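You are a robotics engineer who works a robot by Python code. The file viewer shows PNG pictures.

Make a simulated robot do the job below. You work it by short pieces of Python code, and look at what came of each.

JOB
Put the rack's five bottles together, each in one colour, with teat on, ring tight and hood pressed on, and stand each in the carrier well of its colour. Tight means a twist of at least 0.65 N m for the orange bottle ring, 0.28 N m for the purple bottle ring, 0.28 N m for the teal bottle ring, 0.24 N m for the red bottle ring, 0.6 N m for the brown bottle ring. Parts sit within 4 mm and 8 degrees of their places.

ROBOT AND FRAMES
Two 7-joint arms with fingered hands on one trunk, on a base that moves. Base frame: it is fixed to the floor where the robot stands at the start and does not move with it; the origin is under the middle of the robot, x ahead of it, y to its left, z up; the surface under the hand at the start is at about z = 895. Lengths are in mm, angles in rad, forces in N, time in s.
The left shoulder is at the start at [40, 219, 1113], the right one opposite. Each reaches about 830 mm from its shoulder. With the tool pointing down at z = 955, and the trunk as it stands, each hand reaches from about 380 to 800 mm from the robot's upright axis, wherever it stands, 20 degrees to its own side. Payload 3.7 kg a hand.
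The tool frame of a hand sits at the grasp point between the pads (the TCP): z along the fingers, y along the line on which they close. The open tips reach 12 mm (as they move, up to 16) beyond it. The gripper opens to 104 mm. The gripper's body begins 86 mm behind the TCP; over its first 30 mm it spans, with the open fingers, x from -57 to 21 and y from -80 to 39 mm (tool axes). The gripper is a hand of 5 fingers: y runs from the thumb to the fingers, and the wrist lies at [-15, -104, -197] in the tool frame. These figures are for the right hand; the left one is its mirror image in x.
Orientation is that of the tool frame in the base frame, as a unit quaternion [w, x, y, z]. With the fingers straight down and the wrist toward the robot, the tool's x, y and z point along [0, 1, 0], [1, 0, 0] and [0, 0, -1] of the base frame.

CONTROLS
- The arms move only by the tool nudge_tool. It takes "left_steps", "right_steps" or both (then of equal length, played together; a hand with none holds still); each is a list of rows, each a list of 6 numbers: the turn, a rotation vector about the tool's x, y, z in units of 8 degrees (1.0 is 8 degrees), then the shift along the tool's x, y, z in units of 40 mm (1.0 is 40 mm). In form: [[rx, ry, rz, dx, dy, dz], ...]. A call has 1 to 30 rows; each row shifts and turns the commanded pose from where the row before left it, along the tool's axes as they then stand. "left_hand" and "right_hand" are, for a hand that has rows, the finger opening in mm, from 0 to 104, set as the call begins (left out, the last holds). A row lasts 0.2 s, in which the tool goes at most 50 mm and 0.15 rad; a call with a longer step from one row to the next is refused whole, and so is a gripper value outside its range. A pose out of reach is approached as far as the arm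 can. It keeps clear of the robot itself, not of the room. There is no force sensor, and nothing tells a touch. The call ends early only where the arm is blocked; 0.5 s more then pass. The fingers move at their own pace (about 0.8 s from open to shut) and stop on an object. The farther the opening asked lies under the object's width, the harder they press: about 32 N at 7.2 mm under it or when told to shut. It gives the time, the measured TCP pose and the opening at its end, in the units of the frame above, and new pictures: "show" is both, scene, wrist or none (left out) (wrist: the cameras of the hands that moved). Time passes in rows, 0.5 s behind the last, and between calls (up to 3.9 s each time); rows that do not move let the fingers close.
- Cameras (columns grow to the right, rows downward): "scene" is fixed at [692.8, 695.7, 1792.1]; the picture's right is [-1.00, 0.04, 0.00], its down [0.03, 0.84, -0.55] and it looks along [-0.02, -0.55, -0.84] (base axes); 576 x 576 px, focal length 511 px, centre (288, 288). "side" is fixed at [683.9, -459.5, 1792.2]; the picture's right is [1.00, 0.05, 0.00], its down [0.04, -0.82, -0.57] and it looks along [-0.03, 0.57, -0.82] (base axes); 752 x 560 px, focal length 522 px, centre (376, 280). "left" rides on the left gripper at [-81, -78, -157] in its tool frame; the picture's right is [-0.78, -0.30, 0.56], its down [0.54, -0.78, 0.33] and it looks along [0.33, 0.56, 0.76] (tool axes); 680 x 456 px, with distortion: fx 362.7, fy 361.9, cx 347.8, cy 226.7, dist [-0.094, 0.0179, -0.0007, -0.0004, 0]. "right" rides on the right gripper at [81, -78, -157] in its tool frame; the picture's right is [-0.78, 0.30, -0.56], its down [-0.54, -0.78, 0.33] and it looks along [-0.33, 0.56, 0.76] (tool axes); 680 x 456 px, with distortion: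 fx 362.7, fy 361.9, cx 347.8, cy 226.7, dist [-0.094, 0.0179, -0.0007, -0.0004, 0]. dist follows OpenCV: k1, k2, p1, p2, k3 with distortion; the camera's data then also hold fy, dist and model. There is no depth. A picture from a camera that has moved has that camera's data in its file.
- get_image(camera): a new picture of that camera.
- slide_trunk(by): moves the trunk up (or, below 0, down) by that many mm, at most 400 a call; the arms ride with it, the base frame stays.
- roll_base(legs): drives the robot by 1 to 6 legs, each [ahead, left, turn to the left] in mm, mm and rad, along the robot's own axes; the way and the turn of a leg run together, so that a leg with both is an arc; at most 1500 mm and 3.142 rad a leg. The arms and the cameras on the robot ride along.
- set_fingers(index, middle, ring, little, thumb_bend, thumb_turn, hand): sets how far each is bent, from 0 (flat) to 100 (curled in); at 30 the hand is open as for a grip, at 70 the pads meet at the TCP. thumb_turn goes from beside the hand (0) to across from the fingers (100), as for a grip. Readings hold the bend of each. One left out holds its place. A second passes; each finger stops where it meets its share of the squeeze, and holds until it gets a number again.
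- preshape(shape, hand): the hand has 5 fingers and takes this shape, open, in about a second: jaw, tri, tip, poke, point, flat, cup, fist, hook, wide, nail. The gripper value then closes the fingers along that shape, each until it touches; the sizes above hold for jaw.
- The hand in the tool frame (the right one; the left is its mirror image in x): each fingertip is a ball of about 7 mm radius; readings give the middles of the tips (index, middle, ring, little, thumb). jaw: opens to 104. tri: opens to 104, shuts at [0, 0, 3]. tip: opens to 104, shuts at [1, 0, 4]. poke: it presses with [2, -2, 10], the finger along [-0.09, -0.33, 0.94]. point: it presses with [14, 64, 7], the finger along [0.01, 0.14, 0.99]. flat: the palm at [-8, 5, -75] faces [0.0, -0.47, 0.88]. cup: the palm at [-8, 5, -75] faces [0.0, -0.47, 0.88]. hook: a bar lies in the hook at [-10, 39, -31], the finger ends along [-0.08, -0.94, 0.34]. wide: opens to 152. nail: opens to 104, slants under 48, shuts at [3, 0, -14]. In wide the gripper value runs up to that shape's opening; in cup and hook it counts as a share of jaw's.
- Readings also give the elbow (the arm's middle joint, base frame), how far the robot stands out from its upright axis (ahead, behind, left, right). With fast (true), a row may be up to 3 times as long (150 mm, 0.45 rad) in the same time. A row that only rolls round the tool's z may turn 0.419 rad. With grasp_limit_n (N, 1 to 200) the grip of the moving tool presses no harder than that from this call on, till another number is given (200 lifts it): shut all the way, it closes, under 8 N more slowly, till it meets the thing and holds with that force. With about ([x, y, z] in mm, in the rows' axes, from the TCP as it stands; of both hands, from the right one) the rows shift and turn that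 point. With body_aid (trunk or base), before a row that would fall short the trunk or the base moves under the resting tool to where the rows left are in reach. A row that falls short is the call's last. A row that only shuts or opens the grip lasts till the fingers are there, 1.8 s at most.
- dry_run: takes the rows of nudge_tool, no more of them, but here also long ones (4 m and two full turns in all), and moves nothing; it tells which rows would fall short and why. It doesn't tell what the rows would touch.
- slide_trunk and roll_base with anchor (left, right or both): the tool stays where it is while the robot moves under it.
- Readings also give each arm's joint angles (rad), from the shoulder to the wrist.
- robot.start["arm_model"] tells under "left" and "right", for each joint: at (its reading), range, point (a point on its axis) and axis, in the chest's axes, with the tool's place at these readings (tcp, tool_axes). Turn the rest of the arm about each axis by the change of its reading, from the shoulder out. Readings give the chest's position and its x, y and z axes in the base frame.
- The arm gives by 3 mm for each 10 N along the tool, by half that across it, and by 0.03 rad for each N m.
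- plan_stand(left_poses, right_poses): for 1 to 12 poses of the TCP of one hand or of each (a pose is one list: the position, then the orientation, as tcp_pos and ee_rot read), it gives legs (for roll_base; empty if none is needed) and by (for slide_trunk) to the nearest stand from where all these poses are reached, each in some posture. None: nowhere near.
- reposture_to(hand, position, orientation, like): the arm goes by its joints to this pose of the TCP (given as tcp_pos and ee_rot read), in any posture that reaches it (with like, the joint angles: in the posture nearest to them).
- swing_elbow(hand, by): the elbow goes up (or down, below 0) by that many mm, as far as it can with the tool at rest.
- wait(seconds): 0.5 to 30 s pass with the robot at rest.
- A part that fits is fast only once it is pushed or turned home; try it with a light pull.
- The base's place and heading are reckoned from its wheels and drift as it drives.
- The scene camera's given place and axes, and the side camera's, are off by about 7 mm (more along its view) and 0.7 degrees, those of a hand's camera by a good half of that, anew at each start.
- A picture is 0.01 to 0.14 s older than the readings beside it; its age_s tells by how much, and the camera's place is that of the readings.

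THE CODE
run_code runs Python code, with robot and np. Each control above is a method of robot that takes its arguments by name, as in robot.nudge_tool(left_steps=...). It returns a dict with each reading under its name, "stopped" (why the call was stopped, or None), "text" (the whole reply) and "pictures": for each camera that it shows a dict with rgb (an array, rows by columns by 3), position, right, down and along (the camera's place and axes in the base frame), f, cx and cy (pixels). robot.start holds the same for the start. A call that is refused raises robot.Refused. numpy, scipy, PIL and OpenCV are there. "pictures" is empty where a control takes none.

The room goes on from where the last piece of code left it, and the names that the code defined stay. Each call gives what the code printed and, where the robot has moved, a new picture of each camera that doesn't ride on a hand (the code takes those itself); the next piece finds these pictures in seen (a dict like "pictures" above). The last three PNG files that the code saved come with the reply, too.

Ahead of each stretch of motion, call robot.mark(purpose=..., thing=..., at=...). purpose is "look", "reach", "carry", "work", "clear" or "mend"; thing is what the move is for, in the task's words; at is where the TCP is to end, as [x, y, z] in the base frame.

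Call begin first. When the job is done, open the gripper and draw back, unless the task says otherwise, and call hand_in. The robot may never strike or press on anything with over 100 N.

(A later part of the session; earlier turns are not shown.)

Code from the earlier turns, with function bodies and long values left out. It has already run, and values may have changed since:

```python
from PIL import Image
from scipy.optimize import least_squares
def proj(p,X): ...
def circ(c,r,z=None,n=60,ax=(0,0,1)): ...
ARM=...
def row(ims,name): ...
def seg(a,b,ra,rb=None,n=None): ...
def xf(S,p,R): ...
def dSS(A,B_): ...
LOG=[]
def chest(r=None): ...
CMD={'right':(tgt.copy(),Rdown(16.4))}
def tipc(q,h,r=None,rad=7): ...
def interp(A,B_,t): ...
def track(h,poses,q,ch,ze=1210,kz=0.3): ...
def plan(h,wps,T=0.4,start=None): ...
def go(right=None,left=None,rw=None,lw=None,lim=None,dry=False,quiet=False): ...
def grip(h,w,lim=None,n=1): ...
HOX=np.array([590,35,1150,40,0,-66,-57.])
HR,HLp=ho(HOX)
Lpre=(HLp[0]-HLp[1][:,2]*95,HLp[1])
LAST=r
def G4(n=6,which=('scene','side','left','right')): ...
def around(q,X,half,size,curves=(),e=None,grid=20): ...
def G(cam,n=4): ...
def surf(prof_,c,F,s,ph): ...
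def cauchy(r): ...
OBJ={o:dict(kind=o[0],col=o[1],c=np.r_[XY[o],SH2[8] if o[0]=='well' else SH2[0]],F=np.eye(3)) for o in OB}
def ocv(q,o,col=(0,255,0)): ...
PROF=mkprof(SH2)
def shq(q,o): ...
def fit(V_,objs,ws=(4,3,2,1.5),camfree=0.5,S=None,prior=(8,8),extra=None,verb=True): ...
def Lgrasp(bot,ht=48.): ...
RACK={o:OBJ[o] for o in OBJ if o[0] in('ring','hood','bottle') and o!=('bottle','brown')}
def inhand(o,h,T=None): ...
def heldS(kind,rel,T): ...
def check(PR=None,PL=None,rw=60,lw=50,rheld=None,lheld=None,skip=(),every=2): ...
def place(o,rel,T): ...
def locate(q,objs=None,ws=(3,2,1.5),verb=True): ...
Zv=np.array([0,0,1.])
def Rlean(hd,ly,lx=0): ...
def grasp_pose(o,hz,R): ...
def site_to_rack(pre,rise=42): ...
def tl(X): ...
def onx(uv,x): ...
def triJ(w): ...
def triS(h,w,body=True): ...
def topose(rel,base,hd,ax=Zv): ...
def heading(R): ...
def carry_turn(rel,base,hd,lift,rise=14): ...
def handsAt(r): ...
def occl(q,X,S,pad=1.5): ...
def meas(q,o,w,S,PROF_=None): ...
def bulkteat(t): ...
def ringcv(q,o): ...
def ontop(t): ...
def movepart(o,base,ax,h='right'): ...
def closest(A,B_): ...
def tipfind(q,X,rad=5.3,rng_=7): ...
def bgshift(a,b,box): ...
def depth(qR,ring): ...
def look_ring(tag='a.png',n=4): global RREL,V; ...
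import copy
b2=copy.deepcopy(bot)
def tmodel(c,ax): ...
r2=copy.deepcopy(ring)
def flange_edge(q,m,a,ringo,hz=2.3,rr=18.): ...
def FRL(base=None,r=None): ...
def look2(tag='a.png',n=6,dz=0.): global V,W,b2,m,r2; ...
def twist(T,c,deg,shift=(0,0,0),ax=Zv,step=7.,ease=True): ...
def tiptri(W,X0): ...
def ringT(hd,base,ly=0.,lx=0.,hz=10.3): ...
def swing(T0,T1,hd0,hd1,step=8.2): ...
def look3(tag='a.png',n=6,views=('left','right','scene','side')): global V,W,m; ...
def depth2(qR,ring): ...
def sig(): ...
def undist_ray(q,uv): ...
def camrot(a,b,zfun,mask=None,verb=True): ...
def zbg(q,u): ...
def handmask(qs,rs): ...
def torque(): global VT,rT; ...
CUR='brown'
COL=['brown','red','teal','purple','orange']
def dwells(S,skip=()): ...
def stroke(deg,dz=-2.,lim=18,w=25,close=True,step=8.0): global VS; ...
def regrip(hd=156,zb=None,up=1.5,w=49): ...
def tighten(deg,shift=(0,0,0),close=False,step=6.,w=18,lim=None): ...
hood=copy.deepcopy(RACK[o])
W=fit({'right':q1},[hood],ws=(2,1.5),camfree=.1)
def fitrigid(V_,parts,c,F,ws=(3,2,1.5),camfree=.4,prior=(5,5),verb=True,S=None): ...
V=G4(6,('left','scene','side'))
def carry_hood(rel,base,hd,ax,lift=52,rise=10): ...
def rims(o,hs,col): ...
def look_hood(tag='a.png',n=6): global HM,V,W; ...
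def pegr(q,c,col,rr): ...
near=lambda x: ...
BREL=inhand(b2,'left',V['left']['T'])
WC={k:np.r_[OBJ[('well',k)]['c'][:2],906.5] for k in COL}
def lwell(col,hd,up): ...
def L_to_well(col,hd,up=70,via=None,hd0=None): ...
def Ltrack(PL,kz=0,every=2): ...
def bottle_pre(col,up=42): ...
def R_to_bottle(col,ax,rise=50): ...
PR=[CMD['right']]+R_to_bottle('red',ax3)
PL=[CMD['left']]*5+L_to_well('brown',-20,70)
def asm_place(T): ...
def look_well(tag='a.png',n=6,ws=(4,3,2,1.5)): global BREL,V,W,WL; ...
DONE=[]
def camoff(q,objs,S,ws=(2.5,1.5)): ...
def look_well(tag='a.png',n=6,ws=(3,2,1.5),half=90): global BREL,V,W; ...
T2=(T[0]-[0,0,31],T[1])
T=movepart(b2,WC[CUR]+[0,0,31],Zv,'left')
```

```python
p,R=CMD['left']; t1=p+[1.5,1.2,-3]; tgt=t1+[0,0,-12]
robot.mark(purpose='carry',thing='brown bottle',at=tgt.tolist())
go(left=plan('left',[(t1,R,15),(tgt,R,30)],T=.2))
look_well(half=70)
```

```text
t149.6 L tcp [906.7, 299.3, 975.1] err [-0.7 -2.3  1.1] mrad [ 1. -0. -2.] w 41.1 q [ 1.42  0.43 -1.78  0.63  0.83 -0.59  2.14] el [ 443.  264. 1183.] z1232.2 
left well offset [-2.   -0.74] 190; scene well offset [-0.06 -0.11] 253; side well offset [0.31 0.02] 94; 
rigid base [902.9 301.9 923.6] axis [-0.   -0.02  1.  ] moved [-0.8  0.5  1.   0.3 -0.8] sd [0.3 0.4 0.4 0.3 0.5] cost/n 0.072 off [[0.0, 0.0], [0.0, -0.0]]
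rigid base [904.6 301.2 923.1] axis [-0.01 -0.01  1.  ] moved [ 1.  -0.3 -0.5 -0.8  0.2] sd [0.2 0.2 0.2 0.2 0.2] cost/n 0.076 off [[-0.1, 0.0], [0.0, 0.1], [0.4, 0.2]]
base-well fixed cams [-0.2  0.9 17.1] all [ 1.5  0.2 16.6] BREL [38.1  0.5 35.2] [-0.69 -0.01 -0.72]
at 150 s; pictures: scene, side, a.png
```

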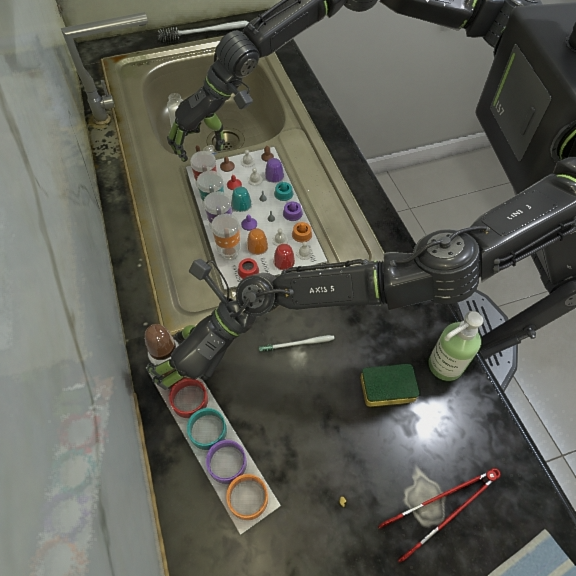

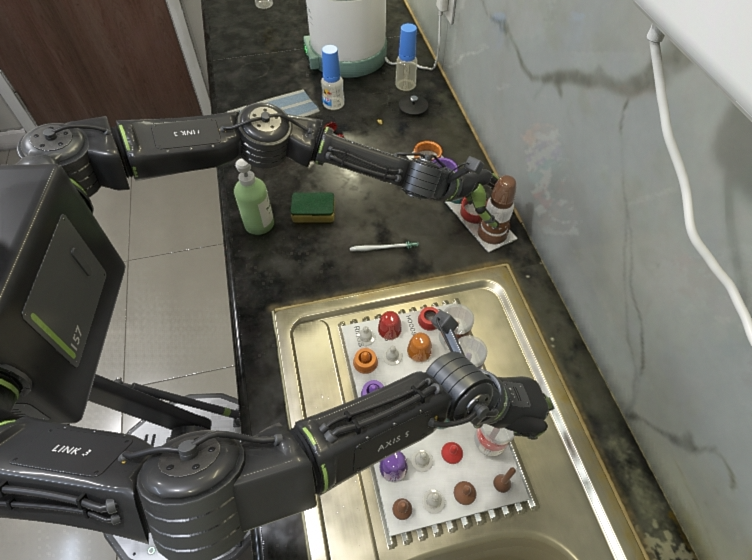

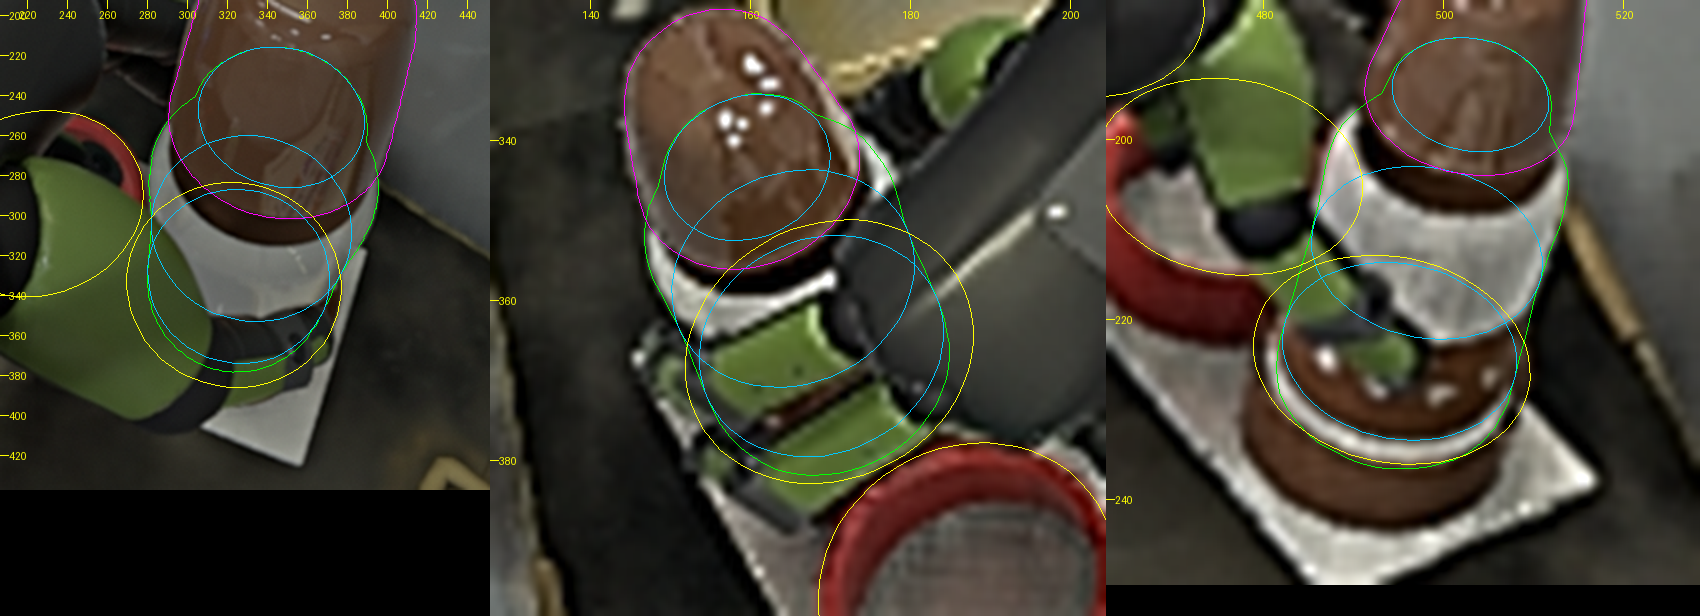

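```python
p,R=CMD['left']; tgt=p+[-.4,0.3,-17.3]
robot.mark(purpose='carry',thing='brown bottle',at=tgt.tolist())
go(left=plan('left',[(tgt,R,30)],T=.3))
look_well(half=70)
print(Lpre, HLp, HR, HOX)
```

```text
t151.1 L tcp [907.5, 300.9, 959.3] err [ 0.5 -1.   2.6] mrad [-2. -4. -3.] w 41.4 q [ 1.39  0.4  -1.78  0.57  0.83 -0.55  2.13] el [ 447.  255. 1173.] z1232.2 
left well offset [-1.49 -0.88] 158; scene well offset [-0.04 -0.06] 237; side well offset [0.26 0.  ] 103; 
rigid base [902.9 300.3 908.1] axis [-0.    0.02  1.  ] moved [-2.  -0.7  0.4  0.4  1.6] sd [0.3 0.4 0.4 0.4 0.5] cost/n 0.073 off [[0.0, 0.0], [0.0, -0.0]]
rigid base [905.6 302.8 907.4] axis [-0.02 -0.01  1.  ] moved [ 1.7  1.  -0.7 -0.5 -1.6] sd [0.2 0.2 0.2 0.2 0.2] cost/n 0.09 off [[-0.2, 0.1], [-0.1, 0.2], [0.4, 0.2]]
base-well fixed cams [-0.2 -0.7  1.6] all [2.5 1.8 0.9] BREL [38.5  0.6 35.1] [-0.69 -0.01 -0.72]
(array([ 622.04,  161.47, 1140.63]), array([[-0.99,  0.08,  0.07],
       [-0.07, -0.09, -0.99],
       [-0.07, -0.99,  0.1 ]])) (array([ 628.3 ,   67.14, 1150.  ]), array([[-0.99,  0.08,  0.07],
       [-0.07, -0.09, -0.99],
       [-0.07, -0.99,  0.1 ]])) (array([ 599.96,   43.36, 1150.  ]), array([[ 0.58, -0.28,  0.77],
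       [-0.69,  0.34,  0.64],
       [-0.44, -0.9 , -0.  ]])) [ 590.   35. 1150.   40.    0.  -66.  -57.]
at 151 s; pictures: scene, side, a.png
```

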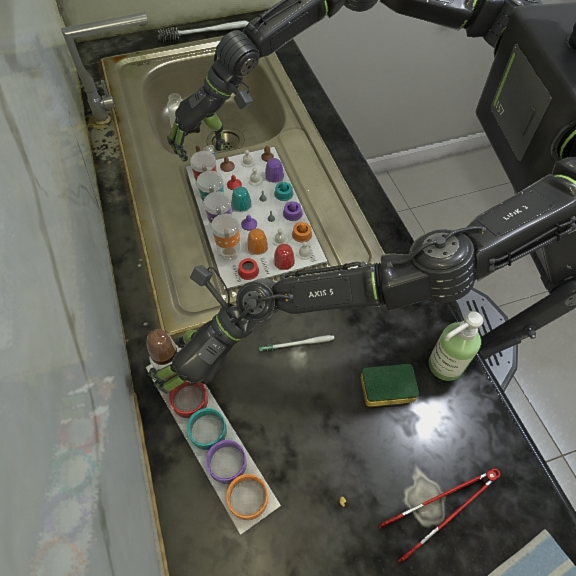

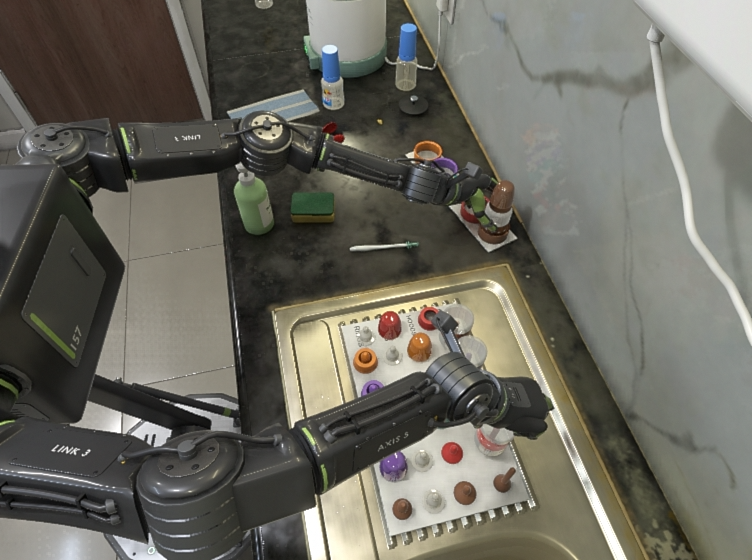

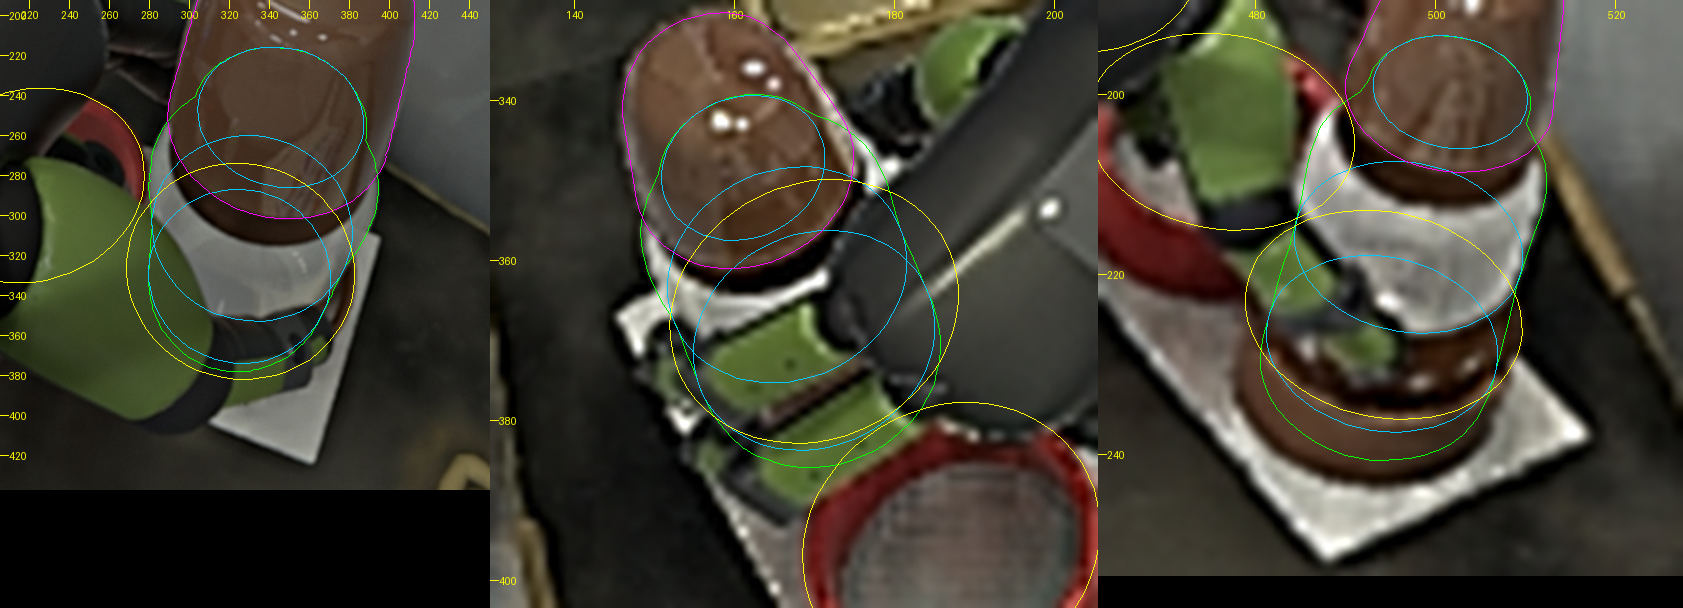

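```python
print([ (r['t'],np.round(r['left_joint angles'],2).tolist(),r['left_elbow']) for r in LOG[8:13]]); print([ (r['t'],np.round(r['right_joint angles'],2).tolist(),r['right_elbow']) for r in LOG[4:12]])
def fullS(col): return np.vstack([seg(WC[col]+[0,0,28],WC[col]+[0,0,62],28.5,28.5,4),seg(WC[col]+[0,0,85],WC[col]+[0,0,130],24,18,5)])
def L_back(d=70):
    p,R=CMD['left']; return [CMD['left']]*2+plan('left',[(p-R[:,2]*d,R,110)])
PLb=L_back()
print([round(dSS(xf(triS('left',72),*T),fullS('brown')),1) for T in PLb],[round(dwells(xf(triS('left',72),*T)),1) for T in PLb])
def L_to_pre(start=None):
    s=start or CMD['left']; m1=interp(s,Lpre,.35); m2=interp(s,Lpre,.75)
    return plan('left',[(m1[0]+[-25,25,40],m1[1],200,.7),(m2[0]+[0,25,15],m2[1],200,.7),(Lpre[0],Lpre[1],200,.7)],start=s)
PL2=L_to_pre(PLb[-1]); Ltrack(PLb+PL2)
qq=locate(G('right',6)); bot=copy.deepcopy(RACK[('bottle','red')]); bot['prior']=(2,2); W=fit({'right':qq},[bot],ws=(2,1.5),camfree=.1)
row([around(qq,bot['c']-[0,0,20],80,700,ocv(qq,bot)+tipc(qq,'right'),e=1.0)],'a.png')
```

```text
[(26.3, [1.46, 1.1, -1.4, 1.44, 2.5, -1.31, 1.72], [292.0, 412.0, 1210.0]), (28.2, [1.49, 1.01, -1.44, 1.62, 2.46, -1.1, 1.91], [320.7, 397.4, 1214.6]), (29.5, [1.49, 1.01, -1.44, 1.62, 2.46, -1.1, 1.91], [320.7, 397.4, 1214.6]), (30.8, [1.49, 1.01, -1.44, 1.62, 2.46, -1.1, 1.91], [320.7, 397.4, 1214.6]), (35.3, [1.09, 1.2, -1.1, 1.84, 2.31, -0.98, 0.04], [251.0, 419.9, 1177.3])]
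[(11.9, [1.38, 0.4, -1.26, 0.81, 1.14, -0.99, 0.23], [513.4, -388.4, 1178.5]), (13.2, [1.38, 0.4, -1.26, 0.81, 1.14, -0.99, 0.23], [513.4, -388.4, 1178.5]), (15.1, [1.57, 0.38, -1.19, 0.78, 1.18, -1.2, 0.19], [515.1, -385.1, 1237.0]), (20.8, [1.59, 0.38, -1.22, 0.78, 1.2, -1.19, 0.19], [517.2, -383.8, 1233.0]), (26.3, [1.96, 0.4, -1.85, 2.13, 0.79, -0.72, -1.26], [495.2, -396.8, 1326.3]), (28.2, [1.94, 0.4, -1.85, 2.13, 0.76, -0.72, -1.25], [495.7, -391.3, 1328.4]), (29.5, [1.94, 0.4, -1.85, 2.13, 0.77, -0.72, -1.25], [495.7, -391.3, 1328.4]), (30.8, [1.94, 0.4, -1.85, 2.13, 0.76, -0.72, -1.25], [495.7, -391.3, 1328.4])]
[np.float64(3.7), np.float64(3.7), np.float64(4.9), np.float64(5.5), np.float64(10.4), np.float64(19.9), np.float64(26.3), np.float64(28.8)] [np.float64(11.2), np.float64(11.2), np.float64(13.9), np.float64(20.3), np.float64(31.0), np.float64(44.7), np.float64(55.5), np.float64(59.6)]
0 [907. 302. 957.] hd -21 q [ 1.38  0.39 -1.77  0.55  0.84 -0.54  2.12] el [ 449.  254. 1170.] disp 41 rack 188 wall 36 mg 51 e 0.0
2 [904. 303. 960.] hd -21 q [ 1.39  0.42 -1.78  0.6   0.82 -0.56  2.15] el [ 446.  262. 1174.] disp 41 rack 191 wall 38 mg 56 e 0.0
4 [884. 311. 982.] hd -21 q [ 1.45  0.55 -1.8   0.84  0.74 -0.65  2.25] el [ 427.  300. 1193.] disp 53 rack 209 wall 55 mg 75 e 0.0
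6 [ 864.  318. 1003.] hd -21 q [ 1.5   0.66 -1.8   1.02  0.72 -0.72  2.28] el [ 409.  327. 1208.] disp 64 rack 216 wall 72 mg 72 e 0.0
8 [ 854.  318. 1012.] hd -24 q [ 1.52  0.7  -1.79  1.08  0.77 -0.74  2.24] el [ 400.  338. 1215.] disp 70 rack 217 wall 82 mg 76 e 0.0
10 [ 809.  305. 1048.] hd -40 q [ 1.62  0.86 -1.75  1.26  1.14 -0.81  2.02] el [ 365.  370. 1239.] disp 99 rack 204 wall 126 mg 82 e 0.0
12 [ 760.  290. 1087.] hd -56 q [ 1.68  0.98 -1.67  1.34  1.52 -0.96  1.81] el [ 333.  393. 1252.] disp 122 rack 202 wall 173 mg 90 e 0.0
14 [ 726.  266. 1104.] hd -69 q [ 1.67  1.02 -1.59  1.31  1.82 -1.09  1.69] el [ 322.  399. 1250.] disp 125 rack 199 wall 200 mg 91 e 0.0
16 [ 697.  239. 1116.] hd -77 q [ 1.62  1.03 -1.53  1.28  2.07 -1.22  1.63] el [ 318.  402. 1243.] disp 121 rack 191 wall 215 mg 79 e 0.0
18 [ 662.  204. 1128.] hd -83 q [ 1.56  1.06 -1.49  1.32  2.3  -1.29  1.65] el [ 310.  406. 1232.] disp 113 rack 185 wall 223 mg 57 e 0.0
20 [ 628.  167. 1139.] hd -86 q [ 1.48  1.1  -1.46  1.42  2.48 -1.29  1.68] el [ 298.  412. 1221.] disp 100 rack 185 wall 243 mg 38 e 0.0
21 [ 622.  161. 1141.] hd -86 q [ 1.47  1.11 -1.45  1.44  2.52 -1.29  1.69] el [ 296.  412. 1219.] disp 97 rack 183 wall 246 mg 35 e 0.0
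locate n 1012 cost/n 0.041 true-read [-0.5  0.5 -0. ] true-cmd [-0.4  2.   0.2] mrad [ 2.6 -0.8 -2.7]
bottle red c [ 862.5 -168.5 1006.4] axis [ 0. -0. -1.] moved [-0.2 -0.   0.4 -0.1  0. ] sd [0.2 0.1 0.3 0.2 0.2] n {'right': 251}
  cost/n 0.048 cam off {'right': [-0.0, -0.0]}
at 151 s; pictures: a.png
```

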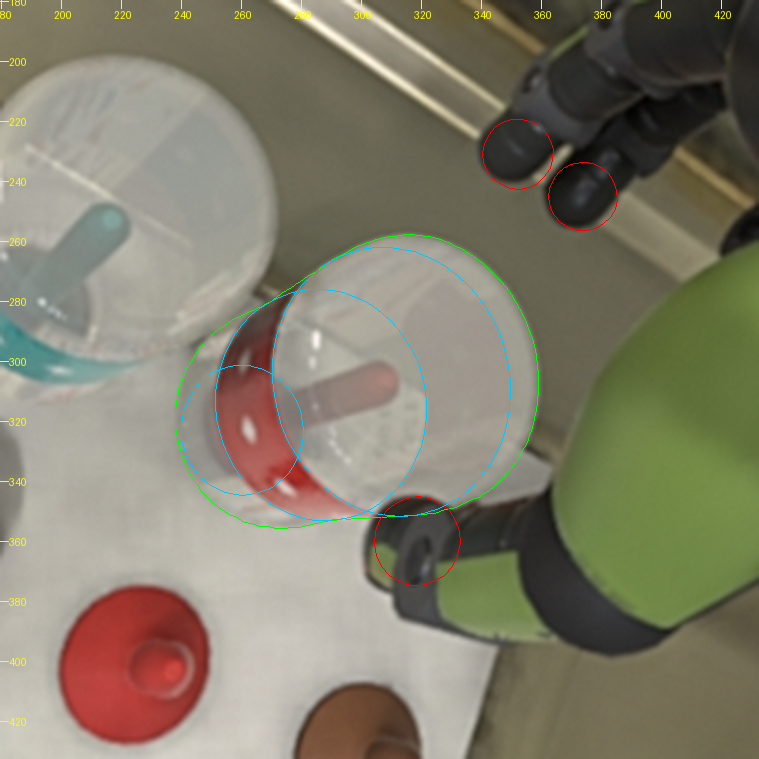

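```python
pre,g=bottle_pre('red'); dxy=(qq['T'][0]-CMD['right'][0])*[1,1,0]; tgt=g[0]-dxy*.85+[0,0,-1.5]; p,R=CMD['right']
PR=[CMD['right']]*2+plan('right',[(np.r_[tgt[:2],p[2]-12],R,60),(tgt,R,60)])
robot.mark(purpose='clear',thing='brown bottle',at=PLb[-1][0].tolist())
go(right=PR,left=PLb,rw=76,lw=72)
DONE=['brown']; CUR='red'
V=G4(6); bb=copy.deepcopy(b2); hh=copy.deepcopy(hood); rr=copy.deepcopy(r2)
W=fitrigid({k:V[k] for k in('left','scene','side')},[(bb,0),(rr,86.2),(hh,100.)],WC['brown']+[0,0,.4],np.eye(3),prior=(3,3))
q1=locate(V['right']); print('bottle in hand',inhand(RACK[('bottle','red')],'right',q1['T'])[0].round(1))
row([around(W['left'],bb['c']+[0,0,70],110,600,ocv(W['left'],bb)+ocv(W['left'],hh,(255,0,255)),e=1.2),around(W['side'],bb['c']+[0,0,70],110,600,[],e=1.),around(q1,bot['c']-[0,0,20],70,600,ocv(q1,bot)+tipc(q1,'right'),e=1.0)],'a.png')
```

```text
t154.5 R tcp [863.1, -169.3, 987.8] err [-0.6  0.8 -0.7] mrad [ 0. -3. -2.] w 74.6 q [ 1.73  0.28 -2.17  0.9   1.75 -0.65  0.5 ] el [ 520. -356. 1269.] z1230.7 
t154.5 L tcp [861.1, 320.7, 1007.5] err [-0.1  1.1  0.9] mrad [ 1.  1. -2.] w 70.7 q [ 1.52  0.68 -1.82  1.05  0.72 -0.73  2.29] el [ 400.  328. 1210.] z1230.7 
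rigid base [903.5 303.  907.3] axis [ 0. -0.  1.] moved [0.4 1.8 0.4 0.2 0. ] sd [0.3 0.3 0.3 0.1 0.2] cost/n 0.079 off [[-0.2, 0.5], [-0.3, 0.8], [0.9, -0.1]]
locate n 1111 cost/n 0.042 true-read [-0.   0.9 -0.7] true-cmd [-0.8  2.1 -1.1] mrad [ 0.3  0.1 -2.8]
bottle in hand [ -0.5  -0.2 -18.6]
at 155 s; pictures: scene, side, a.png
```

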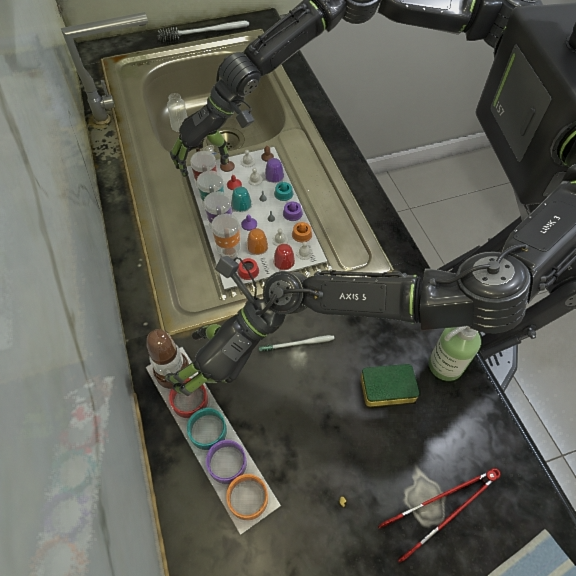

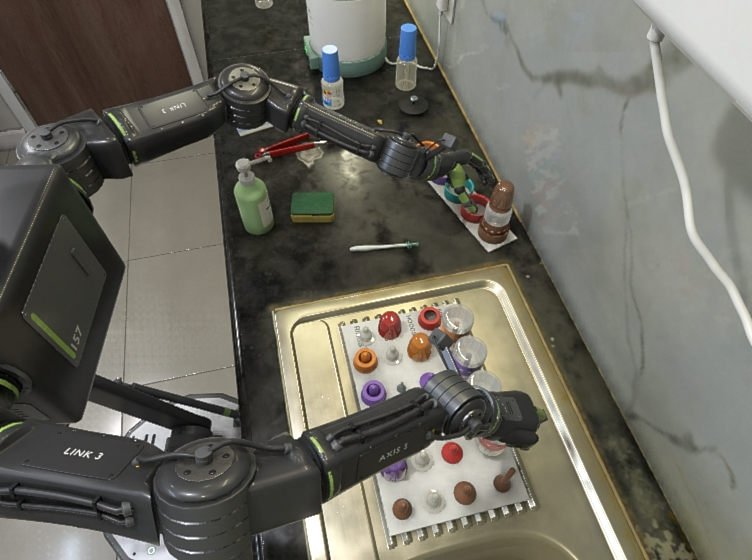

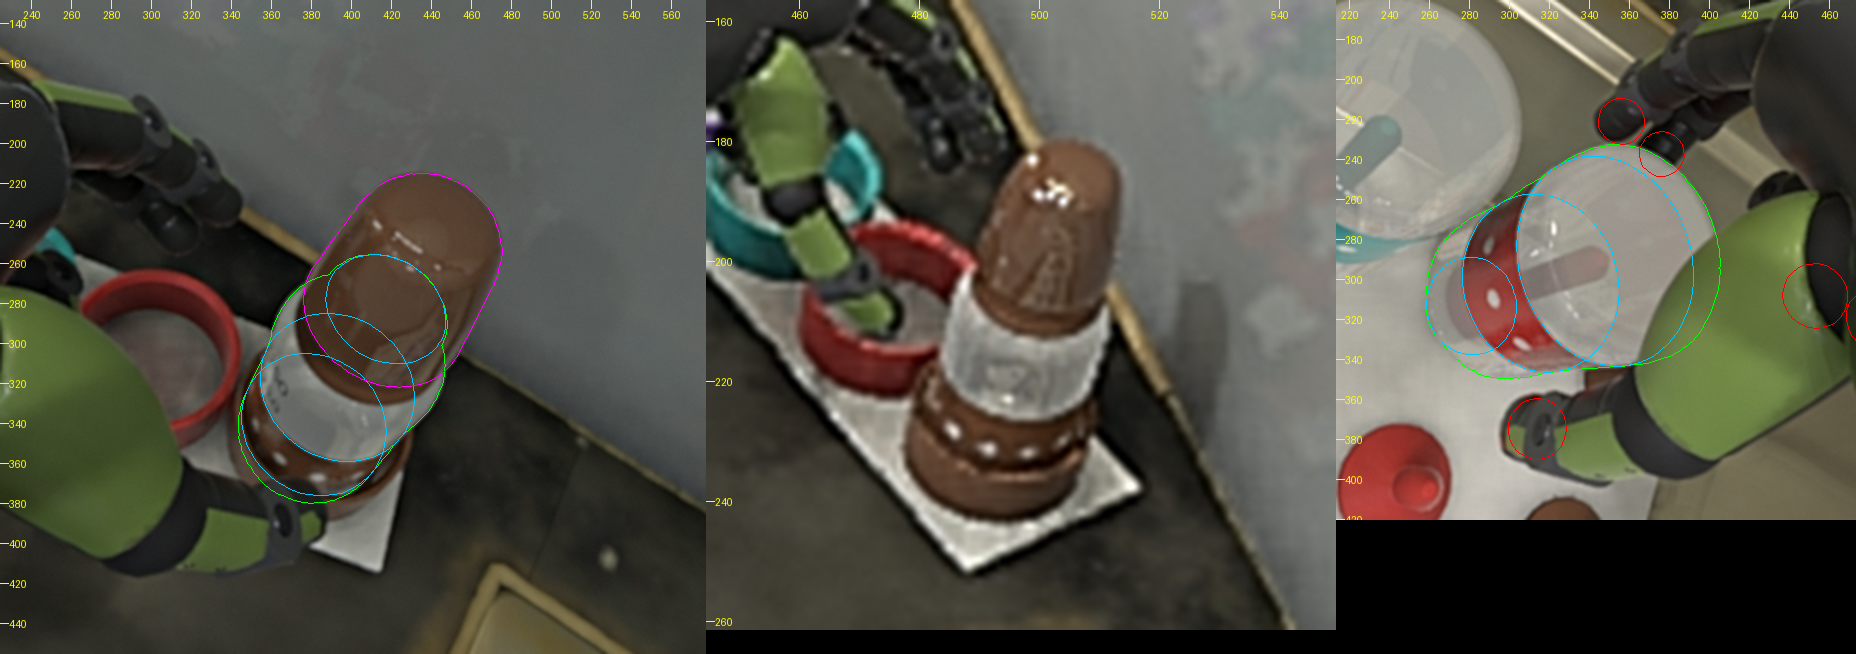

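```python
def grasp_bottle():
    global bot,BRR,PR,PL
    robot.mark(purpose='reach',thing=CUR+' bottle',at=CMD['right'][0].tolist())
    grip('right',46,24)
    q1=locate(G('right',6)); bot=copy.deepcopy(RACK.pop(('bottle',CUR))); bot['prior']=(2,2); fit({'right':q1},[bot],ws=(2,1.5),camfree=.1); BRR=inhand(bot,'right',q1['T']); print(BRR[0].round(1),BRR[1][:,2].round(3))
    p,R=CMD['right']; up=(p+[0,0,112],R); m_=interp(up,HR,0.2)
    PR=plan('right',[(p+[0,0,14],R,55),(up[0],R,140),(np.r_[m_[0][:2],1147],m_[1],200,0.7),(HR[0],HR[1],200,0.7)])
    PL=L_to_pre()
    check(PR,PL,rw=54,lw=90,rheld=('bottle',BRR))
grasp_bottle()
```

```text
t155.8 R tcp [863.0, -169.3, 987.7] err [-0.7  0.8 -0.8] mrad [ 0. -3. -2.] w 45.5 q [ 1.73  0.28 -2.17  0.9   1.75 -0.65  0.5 ] el [ 520. -356. 1269.] z1230.7 
   tips [8.5, 31.0, 4.3] [-9.1, 30.1, 4.8] [-0.2, -32.0, 3.5] [52.0, 51.0, 98.0, 99.0, 55.0, 100.0]
locate n 1079 cost/n 0.057 true-read [-0.4  0.9 -1. ] true-cmd [-1.3  2.1 -1.5] mrad [ 1.6 -0.7 -5.6]
bottle red c [ 862.9 -168.3 1006.5] axis [ 0. -0. -1.] moved [ 0.3  0.2  0.5 -0.   0.2] sd [0.2 0.1 0.3 0.2 0.1] n {'right': 253}
  cost/n 0.088 cam off {'right': [-0.0, 0.0]}
[ -0.4   0.4 -19.5] [-0.  0.  1.]
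30 rows
  R-L [332, 345, 364, 359, 356, 347, 330, 310, 294, 278, 261, 243, 233, 217, 202, 189, 177, 165, 151, 138, 128, 120, 113, 108, 102, 96, 90, 77, 66, 62]
  R-rack [-29, -29, -29, -20, -1, 21, 28, 33, 41, 51, 58, 62, 65, 70, 74, 80, 86, 90, 95, 101, 109, 113, 118, 124, 132, 142, 153, 164, 165, 166]
  L-rack 169  disp 71  chest 60  mgR 17  mgL 34  ikerr 0
  end R [ 2.46  0.07 -2.39  2.13  0.05 -0.42 -0.07] [ 421. -299. 1468.] L [ 1.48  1.11 -1.47  1.44  2.52 -1.29  1.69] [ 296.  412. 1219.]
at 156 s; pictures: scene, side
```

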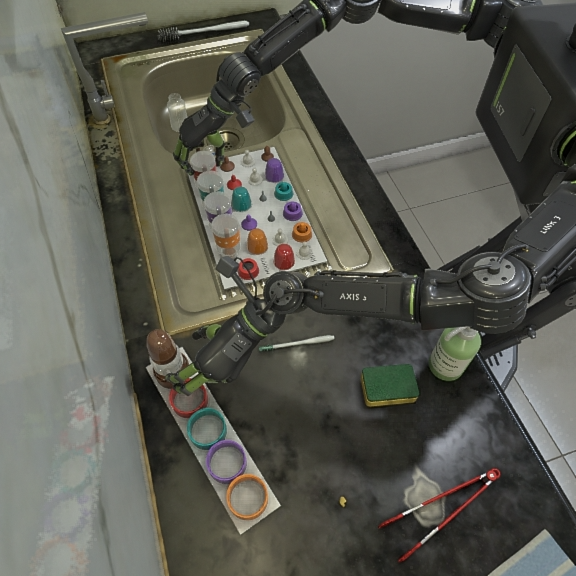

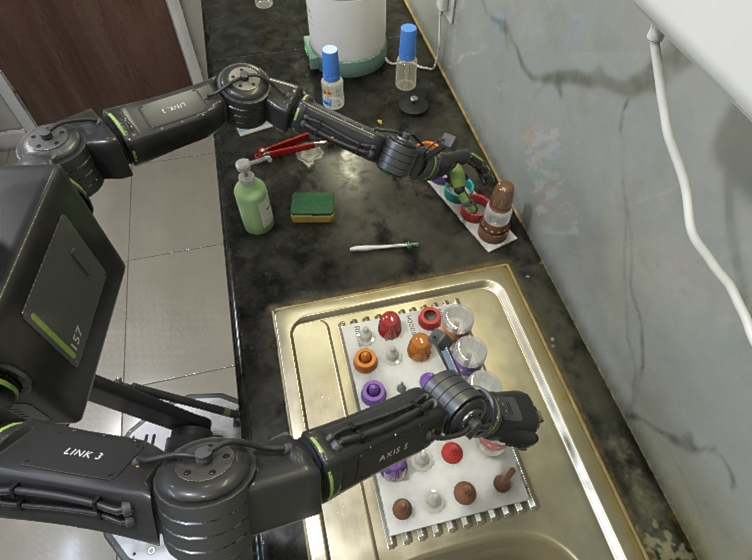

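```python
print(ARM['right']['rg'].round(2).tolist())
go(right=PR,left=PL,dry=True)
Q,e,pt=track('right',PR,np.array(LAST['right_joint angles']),chest(),kz=0); print(Q[::3].round(2))
```

```text
[[-1.15, 2.97], [-0.4, 2.57], [-2.57, 2.57], [0.03, 2.51], [-2.86, 2.86], [-2.01, 2.01], [-3.0, 3.0]]
every row is in reach
left fingertips at the last pose, as now bent (base frame): [[633.0, 154.0, 1099.0], [617.0, 153.0, 1097.0], [593.0, 216.0, 1141.0], [581.0, 220.0, 1141.0], [619.0, 162.0, 1186.0]]
right fingertips at the last pose, as now bent (base frame): [[599.0, 52.0, 1118.0], [589.0, 65.0, 1125.0], [541.0, 22.0, 1166.0], [531.0, 25.0, 1172.0], [611.0, 37.0, 1178.0]]
[[ 1.73  0.28 -2.16  0.88  1.77 -0.66  0.47]
 [ 1.82  0.29 -2.13  0.89  1.81 -0.75  0.43]
 [ 1.95  0.31 -2.13  1.    1.78 -0.81  0.39]
 [ 2.11  0.32 -2.21  1.31  1.56 -0.71  0.4 ]
 [ 2.22  0.3  -2.28  1.56  1.25 -0.62  0.46]
 [ 2.27  0.28 -2.3   1.77  0.91 -0.61  0.5 ]
 [ 2.29  0.26 -2.3   1.92  0.63 -0.62  0.42]
 [ 2.32  0.22 -2.32  2.03  0.41 -0.61  0.29]
 [ 2.37  0.17 -2.36  2.1   0.24 -0.55  0.14]
 [ 2.43  0.09 -2.39  2.13  0.09 -0.46 -0.02]]
at 156 s; pictures: scene, side
```

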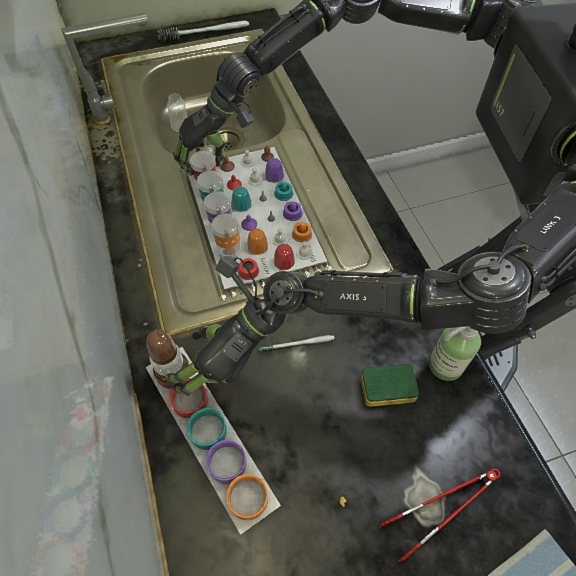

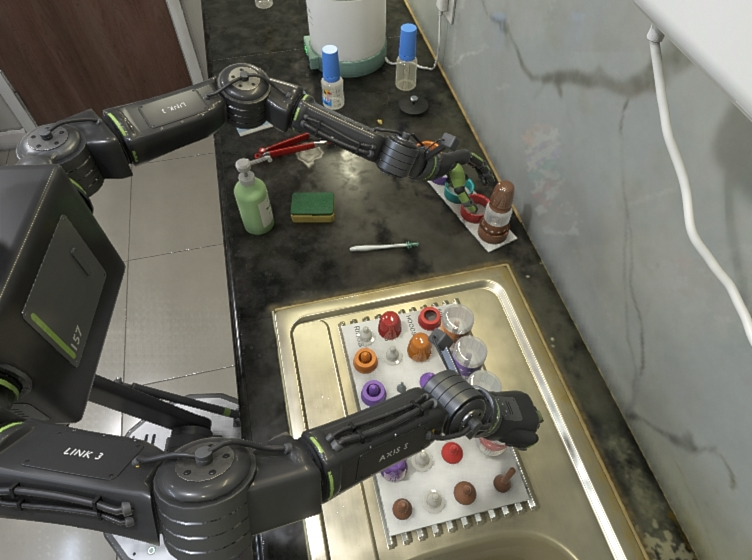

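```python
def to_handover():
    global V,W,LG,LM
    robot.mark(purpose='carry',thing=CUR+' bottle',at=HR[0].tolist())
    go(right=PR,left=PL,lw=80)
    V=G4(6); place(bot,BRR,V['right']['T']); bot['prior']=(3,3); bot.pop('hr',None); W=fit(V,[bot],camfree=.4)
    LG=Lgrasp(bot); print('L grasp',LG[0].round(1),'from',CMD['left'][0].round(1))
    row([around(W[k],bot['c']+bot['F'][:,2]*50,85,480,ocv(W[k],bot),e=1.2) for k in('left','right','scene','side')],'a.png')
to_handover()
p,R=CMD['left']; PLa=plan('left',[(LG[0]-LG[1][:,2]*45,LG[1],110),(LG[0],LG[1],70)])
SR=xf(triS('right',54),*CMD['right']); SB=np.vstack([seg(bot['c']+bot['F'][:,2]*20,bot['c']+bot['F'][:,2]*60,27.7,27.7,6)])
print([round(dSS(xf(triS('left',78),*T),SR)) for T in PLa],[round(dSS(xf(triS('left',78),*T),SB)) for T in PLa])
```

```text
t163.1 R tcp [599.2, 44.9, 1149.7] err [-0.8  1.5 -0.3] mrad [ 3. -2. -0.] w 47.9 q [ 2.3   0.21 -2.23  2.13  0.41 -0.48 -0.59] el [ 453. -339. 1428.] z1230.6 
t163.1 L tcp [620.5, 160.4, 1142.2] err [-1.5 -1.1  1.6] mrad [ 4.  3. -0.] w 77.3 q [ 1.47  1.11 -1.43  1.45  2.5  -1.29  1.72] el [ 293.  411. 1218.] z1230.6 
bottle red c [ 583.4   34.1 1149.6] axis [0.78 0.63 0.  ] moved [ 1.4  0.   0.4  1.1 -0.8] sd [0.2 0.3 0.2 0.1 0.1] n {'scene': 132, 'side': 151, 'left': 229, 'right': 272}
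  cost/n 0.059 cam off {'scene': [0.2, 0.4], 'side': [-0.3, -0.5], 'left': [0.0, 0.2], 'right': [-0.4, 0.4]}
L grasp [ 621.5   67.3 1148.6] from [ 622.   161.5 1140.6]
[78, 64, 47, 35, 25, 16, 11, 9] [58, 46, 31, 21, 15, 11, 10, 10]
at 163 s; pictures: scene, side, a.png
```

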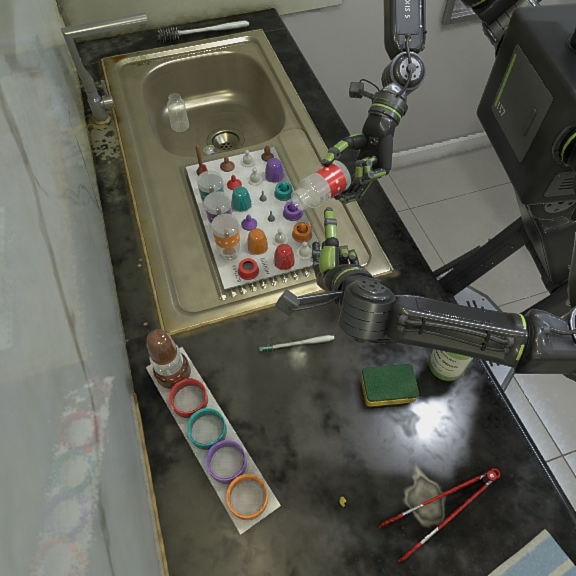

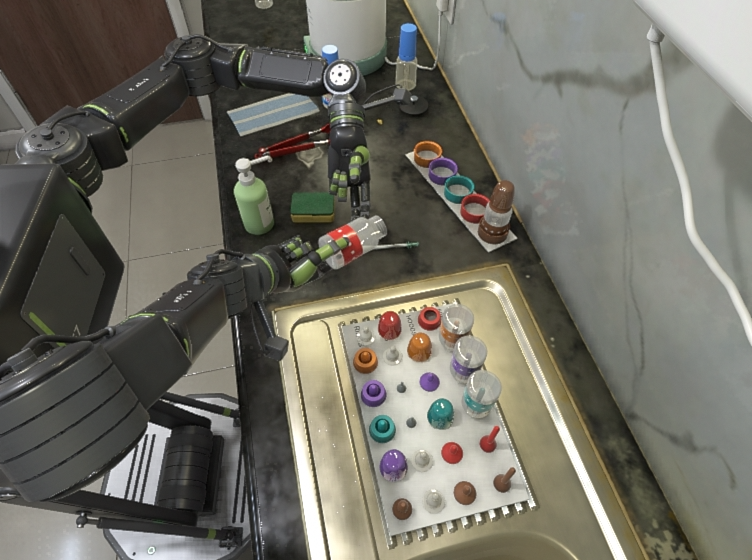

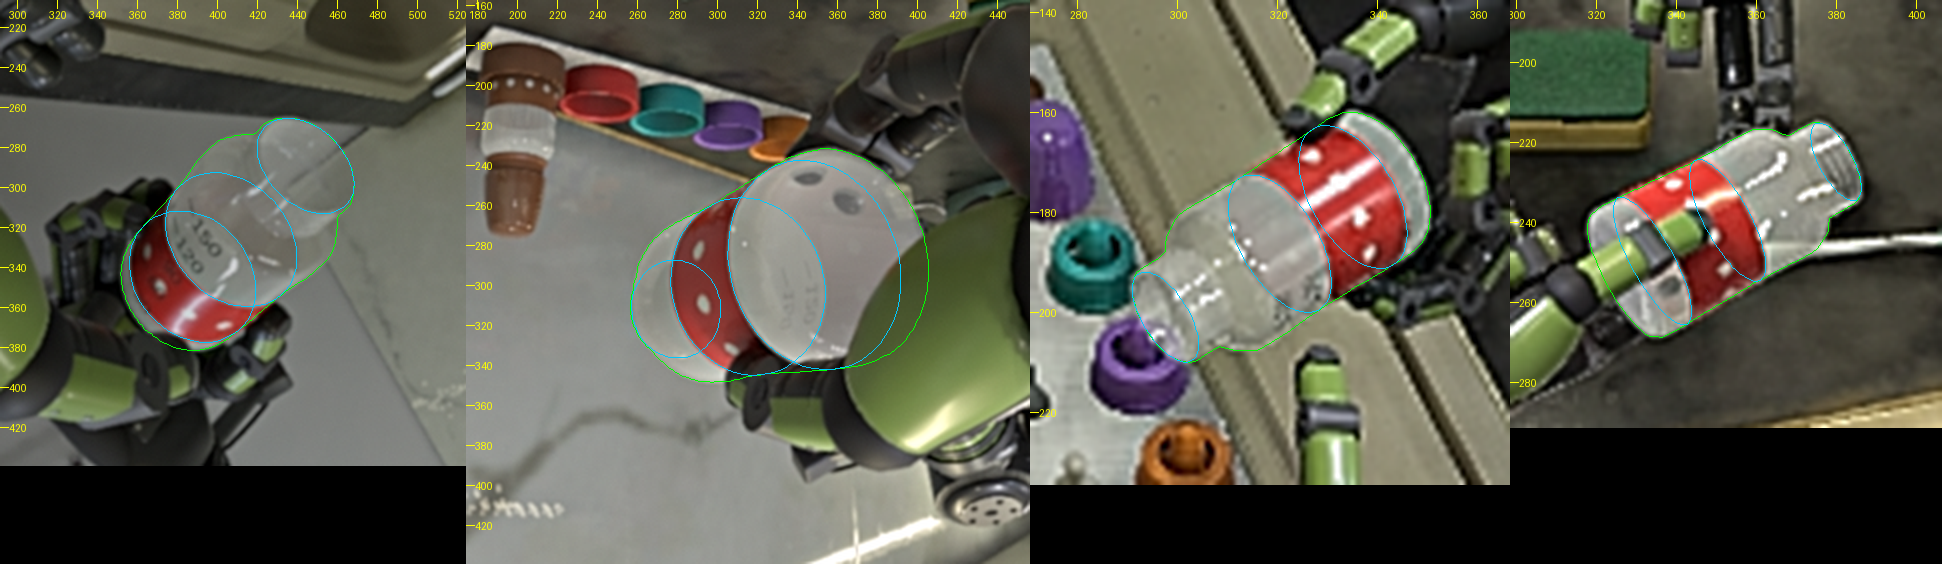

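```python
def L_take():
    global V,W,BREL
    e=(V['left']['T'][0]-CMD['left'][0])*.5; g=LG[0]-e
    robot.mark(purpose='reach',thing=CUR+' bottle',at=g.tolist())
    go(left=plan('left',[(g-LG[1][:,2]*45,LG[1],110),(g,LG[1],70)]))
    V=G4(4,('left','right')); bot['prior']=(1.5,1.5); fit(V,[bot],ws=(2,1.5),camfree=.4,verb=False); rel=inhand(bot,'left',V['left']['T']); mid=rel[0]+rel[1][:,2]*48; print('bottle axis point in L',mid.round(1))
    if np.linalg.norm(mid-[0.3,-.7,3.])>4: print('OFF'); return
    grip('left',36,200)
    V=G4(6); W=fit(V,[bot],ws=(3,2,1.5),camfree=.4); BREL=inhand(bot,'left',V['left']['T']); print('BREL',BREL[0].round(1),BREL[1][:,2].round(3))
    row([around(W[k],bot['c']+bot['F'][:,2]*50,85,480,ocv(W[k],bot),e=1.2) for k in('left','right','scene','side')],'a.png')
L_take()
```

```text
t165.2 L tcp [622.1, 67.2, 1147.3] err [-0.6 -0.6 -1. ] mrad [ 1.  4. -1.] w 77.3 q [ 1.5   1.   -1.47  1.62  2.45 -1.09  1.87] el [ 322.  398. 1222.] z1234.1 
bottle axis point in L [ 0.9 -1.4  1.7]
t166.5 L tcp [622.3, 67.7, 1147.8] err [-0.4 -0.1 -0.5] mrad [ 4.  6. -4.] w 42.5 q [ 1.5   1.   -1.47  1.62  2.44 -1.09  1.87] el [ 322.  398. 1222.] z1234.0 
   tips [-7.5, 29.4, 3.3] [10.5, 32.1, 4.4] [-0.8, -30.2, 3.3] [52.0, 51.0, 99.0, 100.0, 55.0, 100.0]
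bottle red c [ 584.6   34.6 1149.2] axis [0.76 0.65 0.  ] moved [ 0.3  0.9  0.  -1.1  0.9] sd [0.2 0.2 0.2 0.1 0.1] n {'scene': 100, 'side': 131, 'left': 150, 'right': 265}
  cost/n 0.063 cam off {'scene': [-0.4, 0.1], 'side': [0.4, -0.7], 'left': [-0.7, 0.4], 'right': [-0.5, 0.3]}
BREL [38.7  0.4 30.6] [-0.79 -0.01 -0.61]
at 166 s; pictures: scene, side, a.png
```

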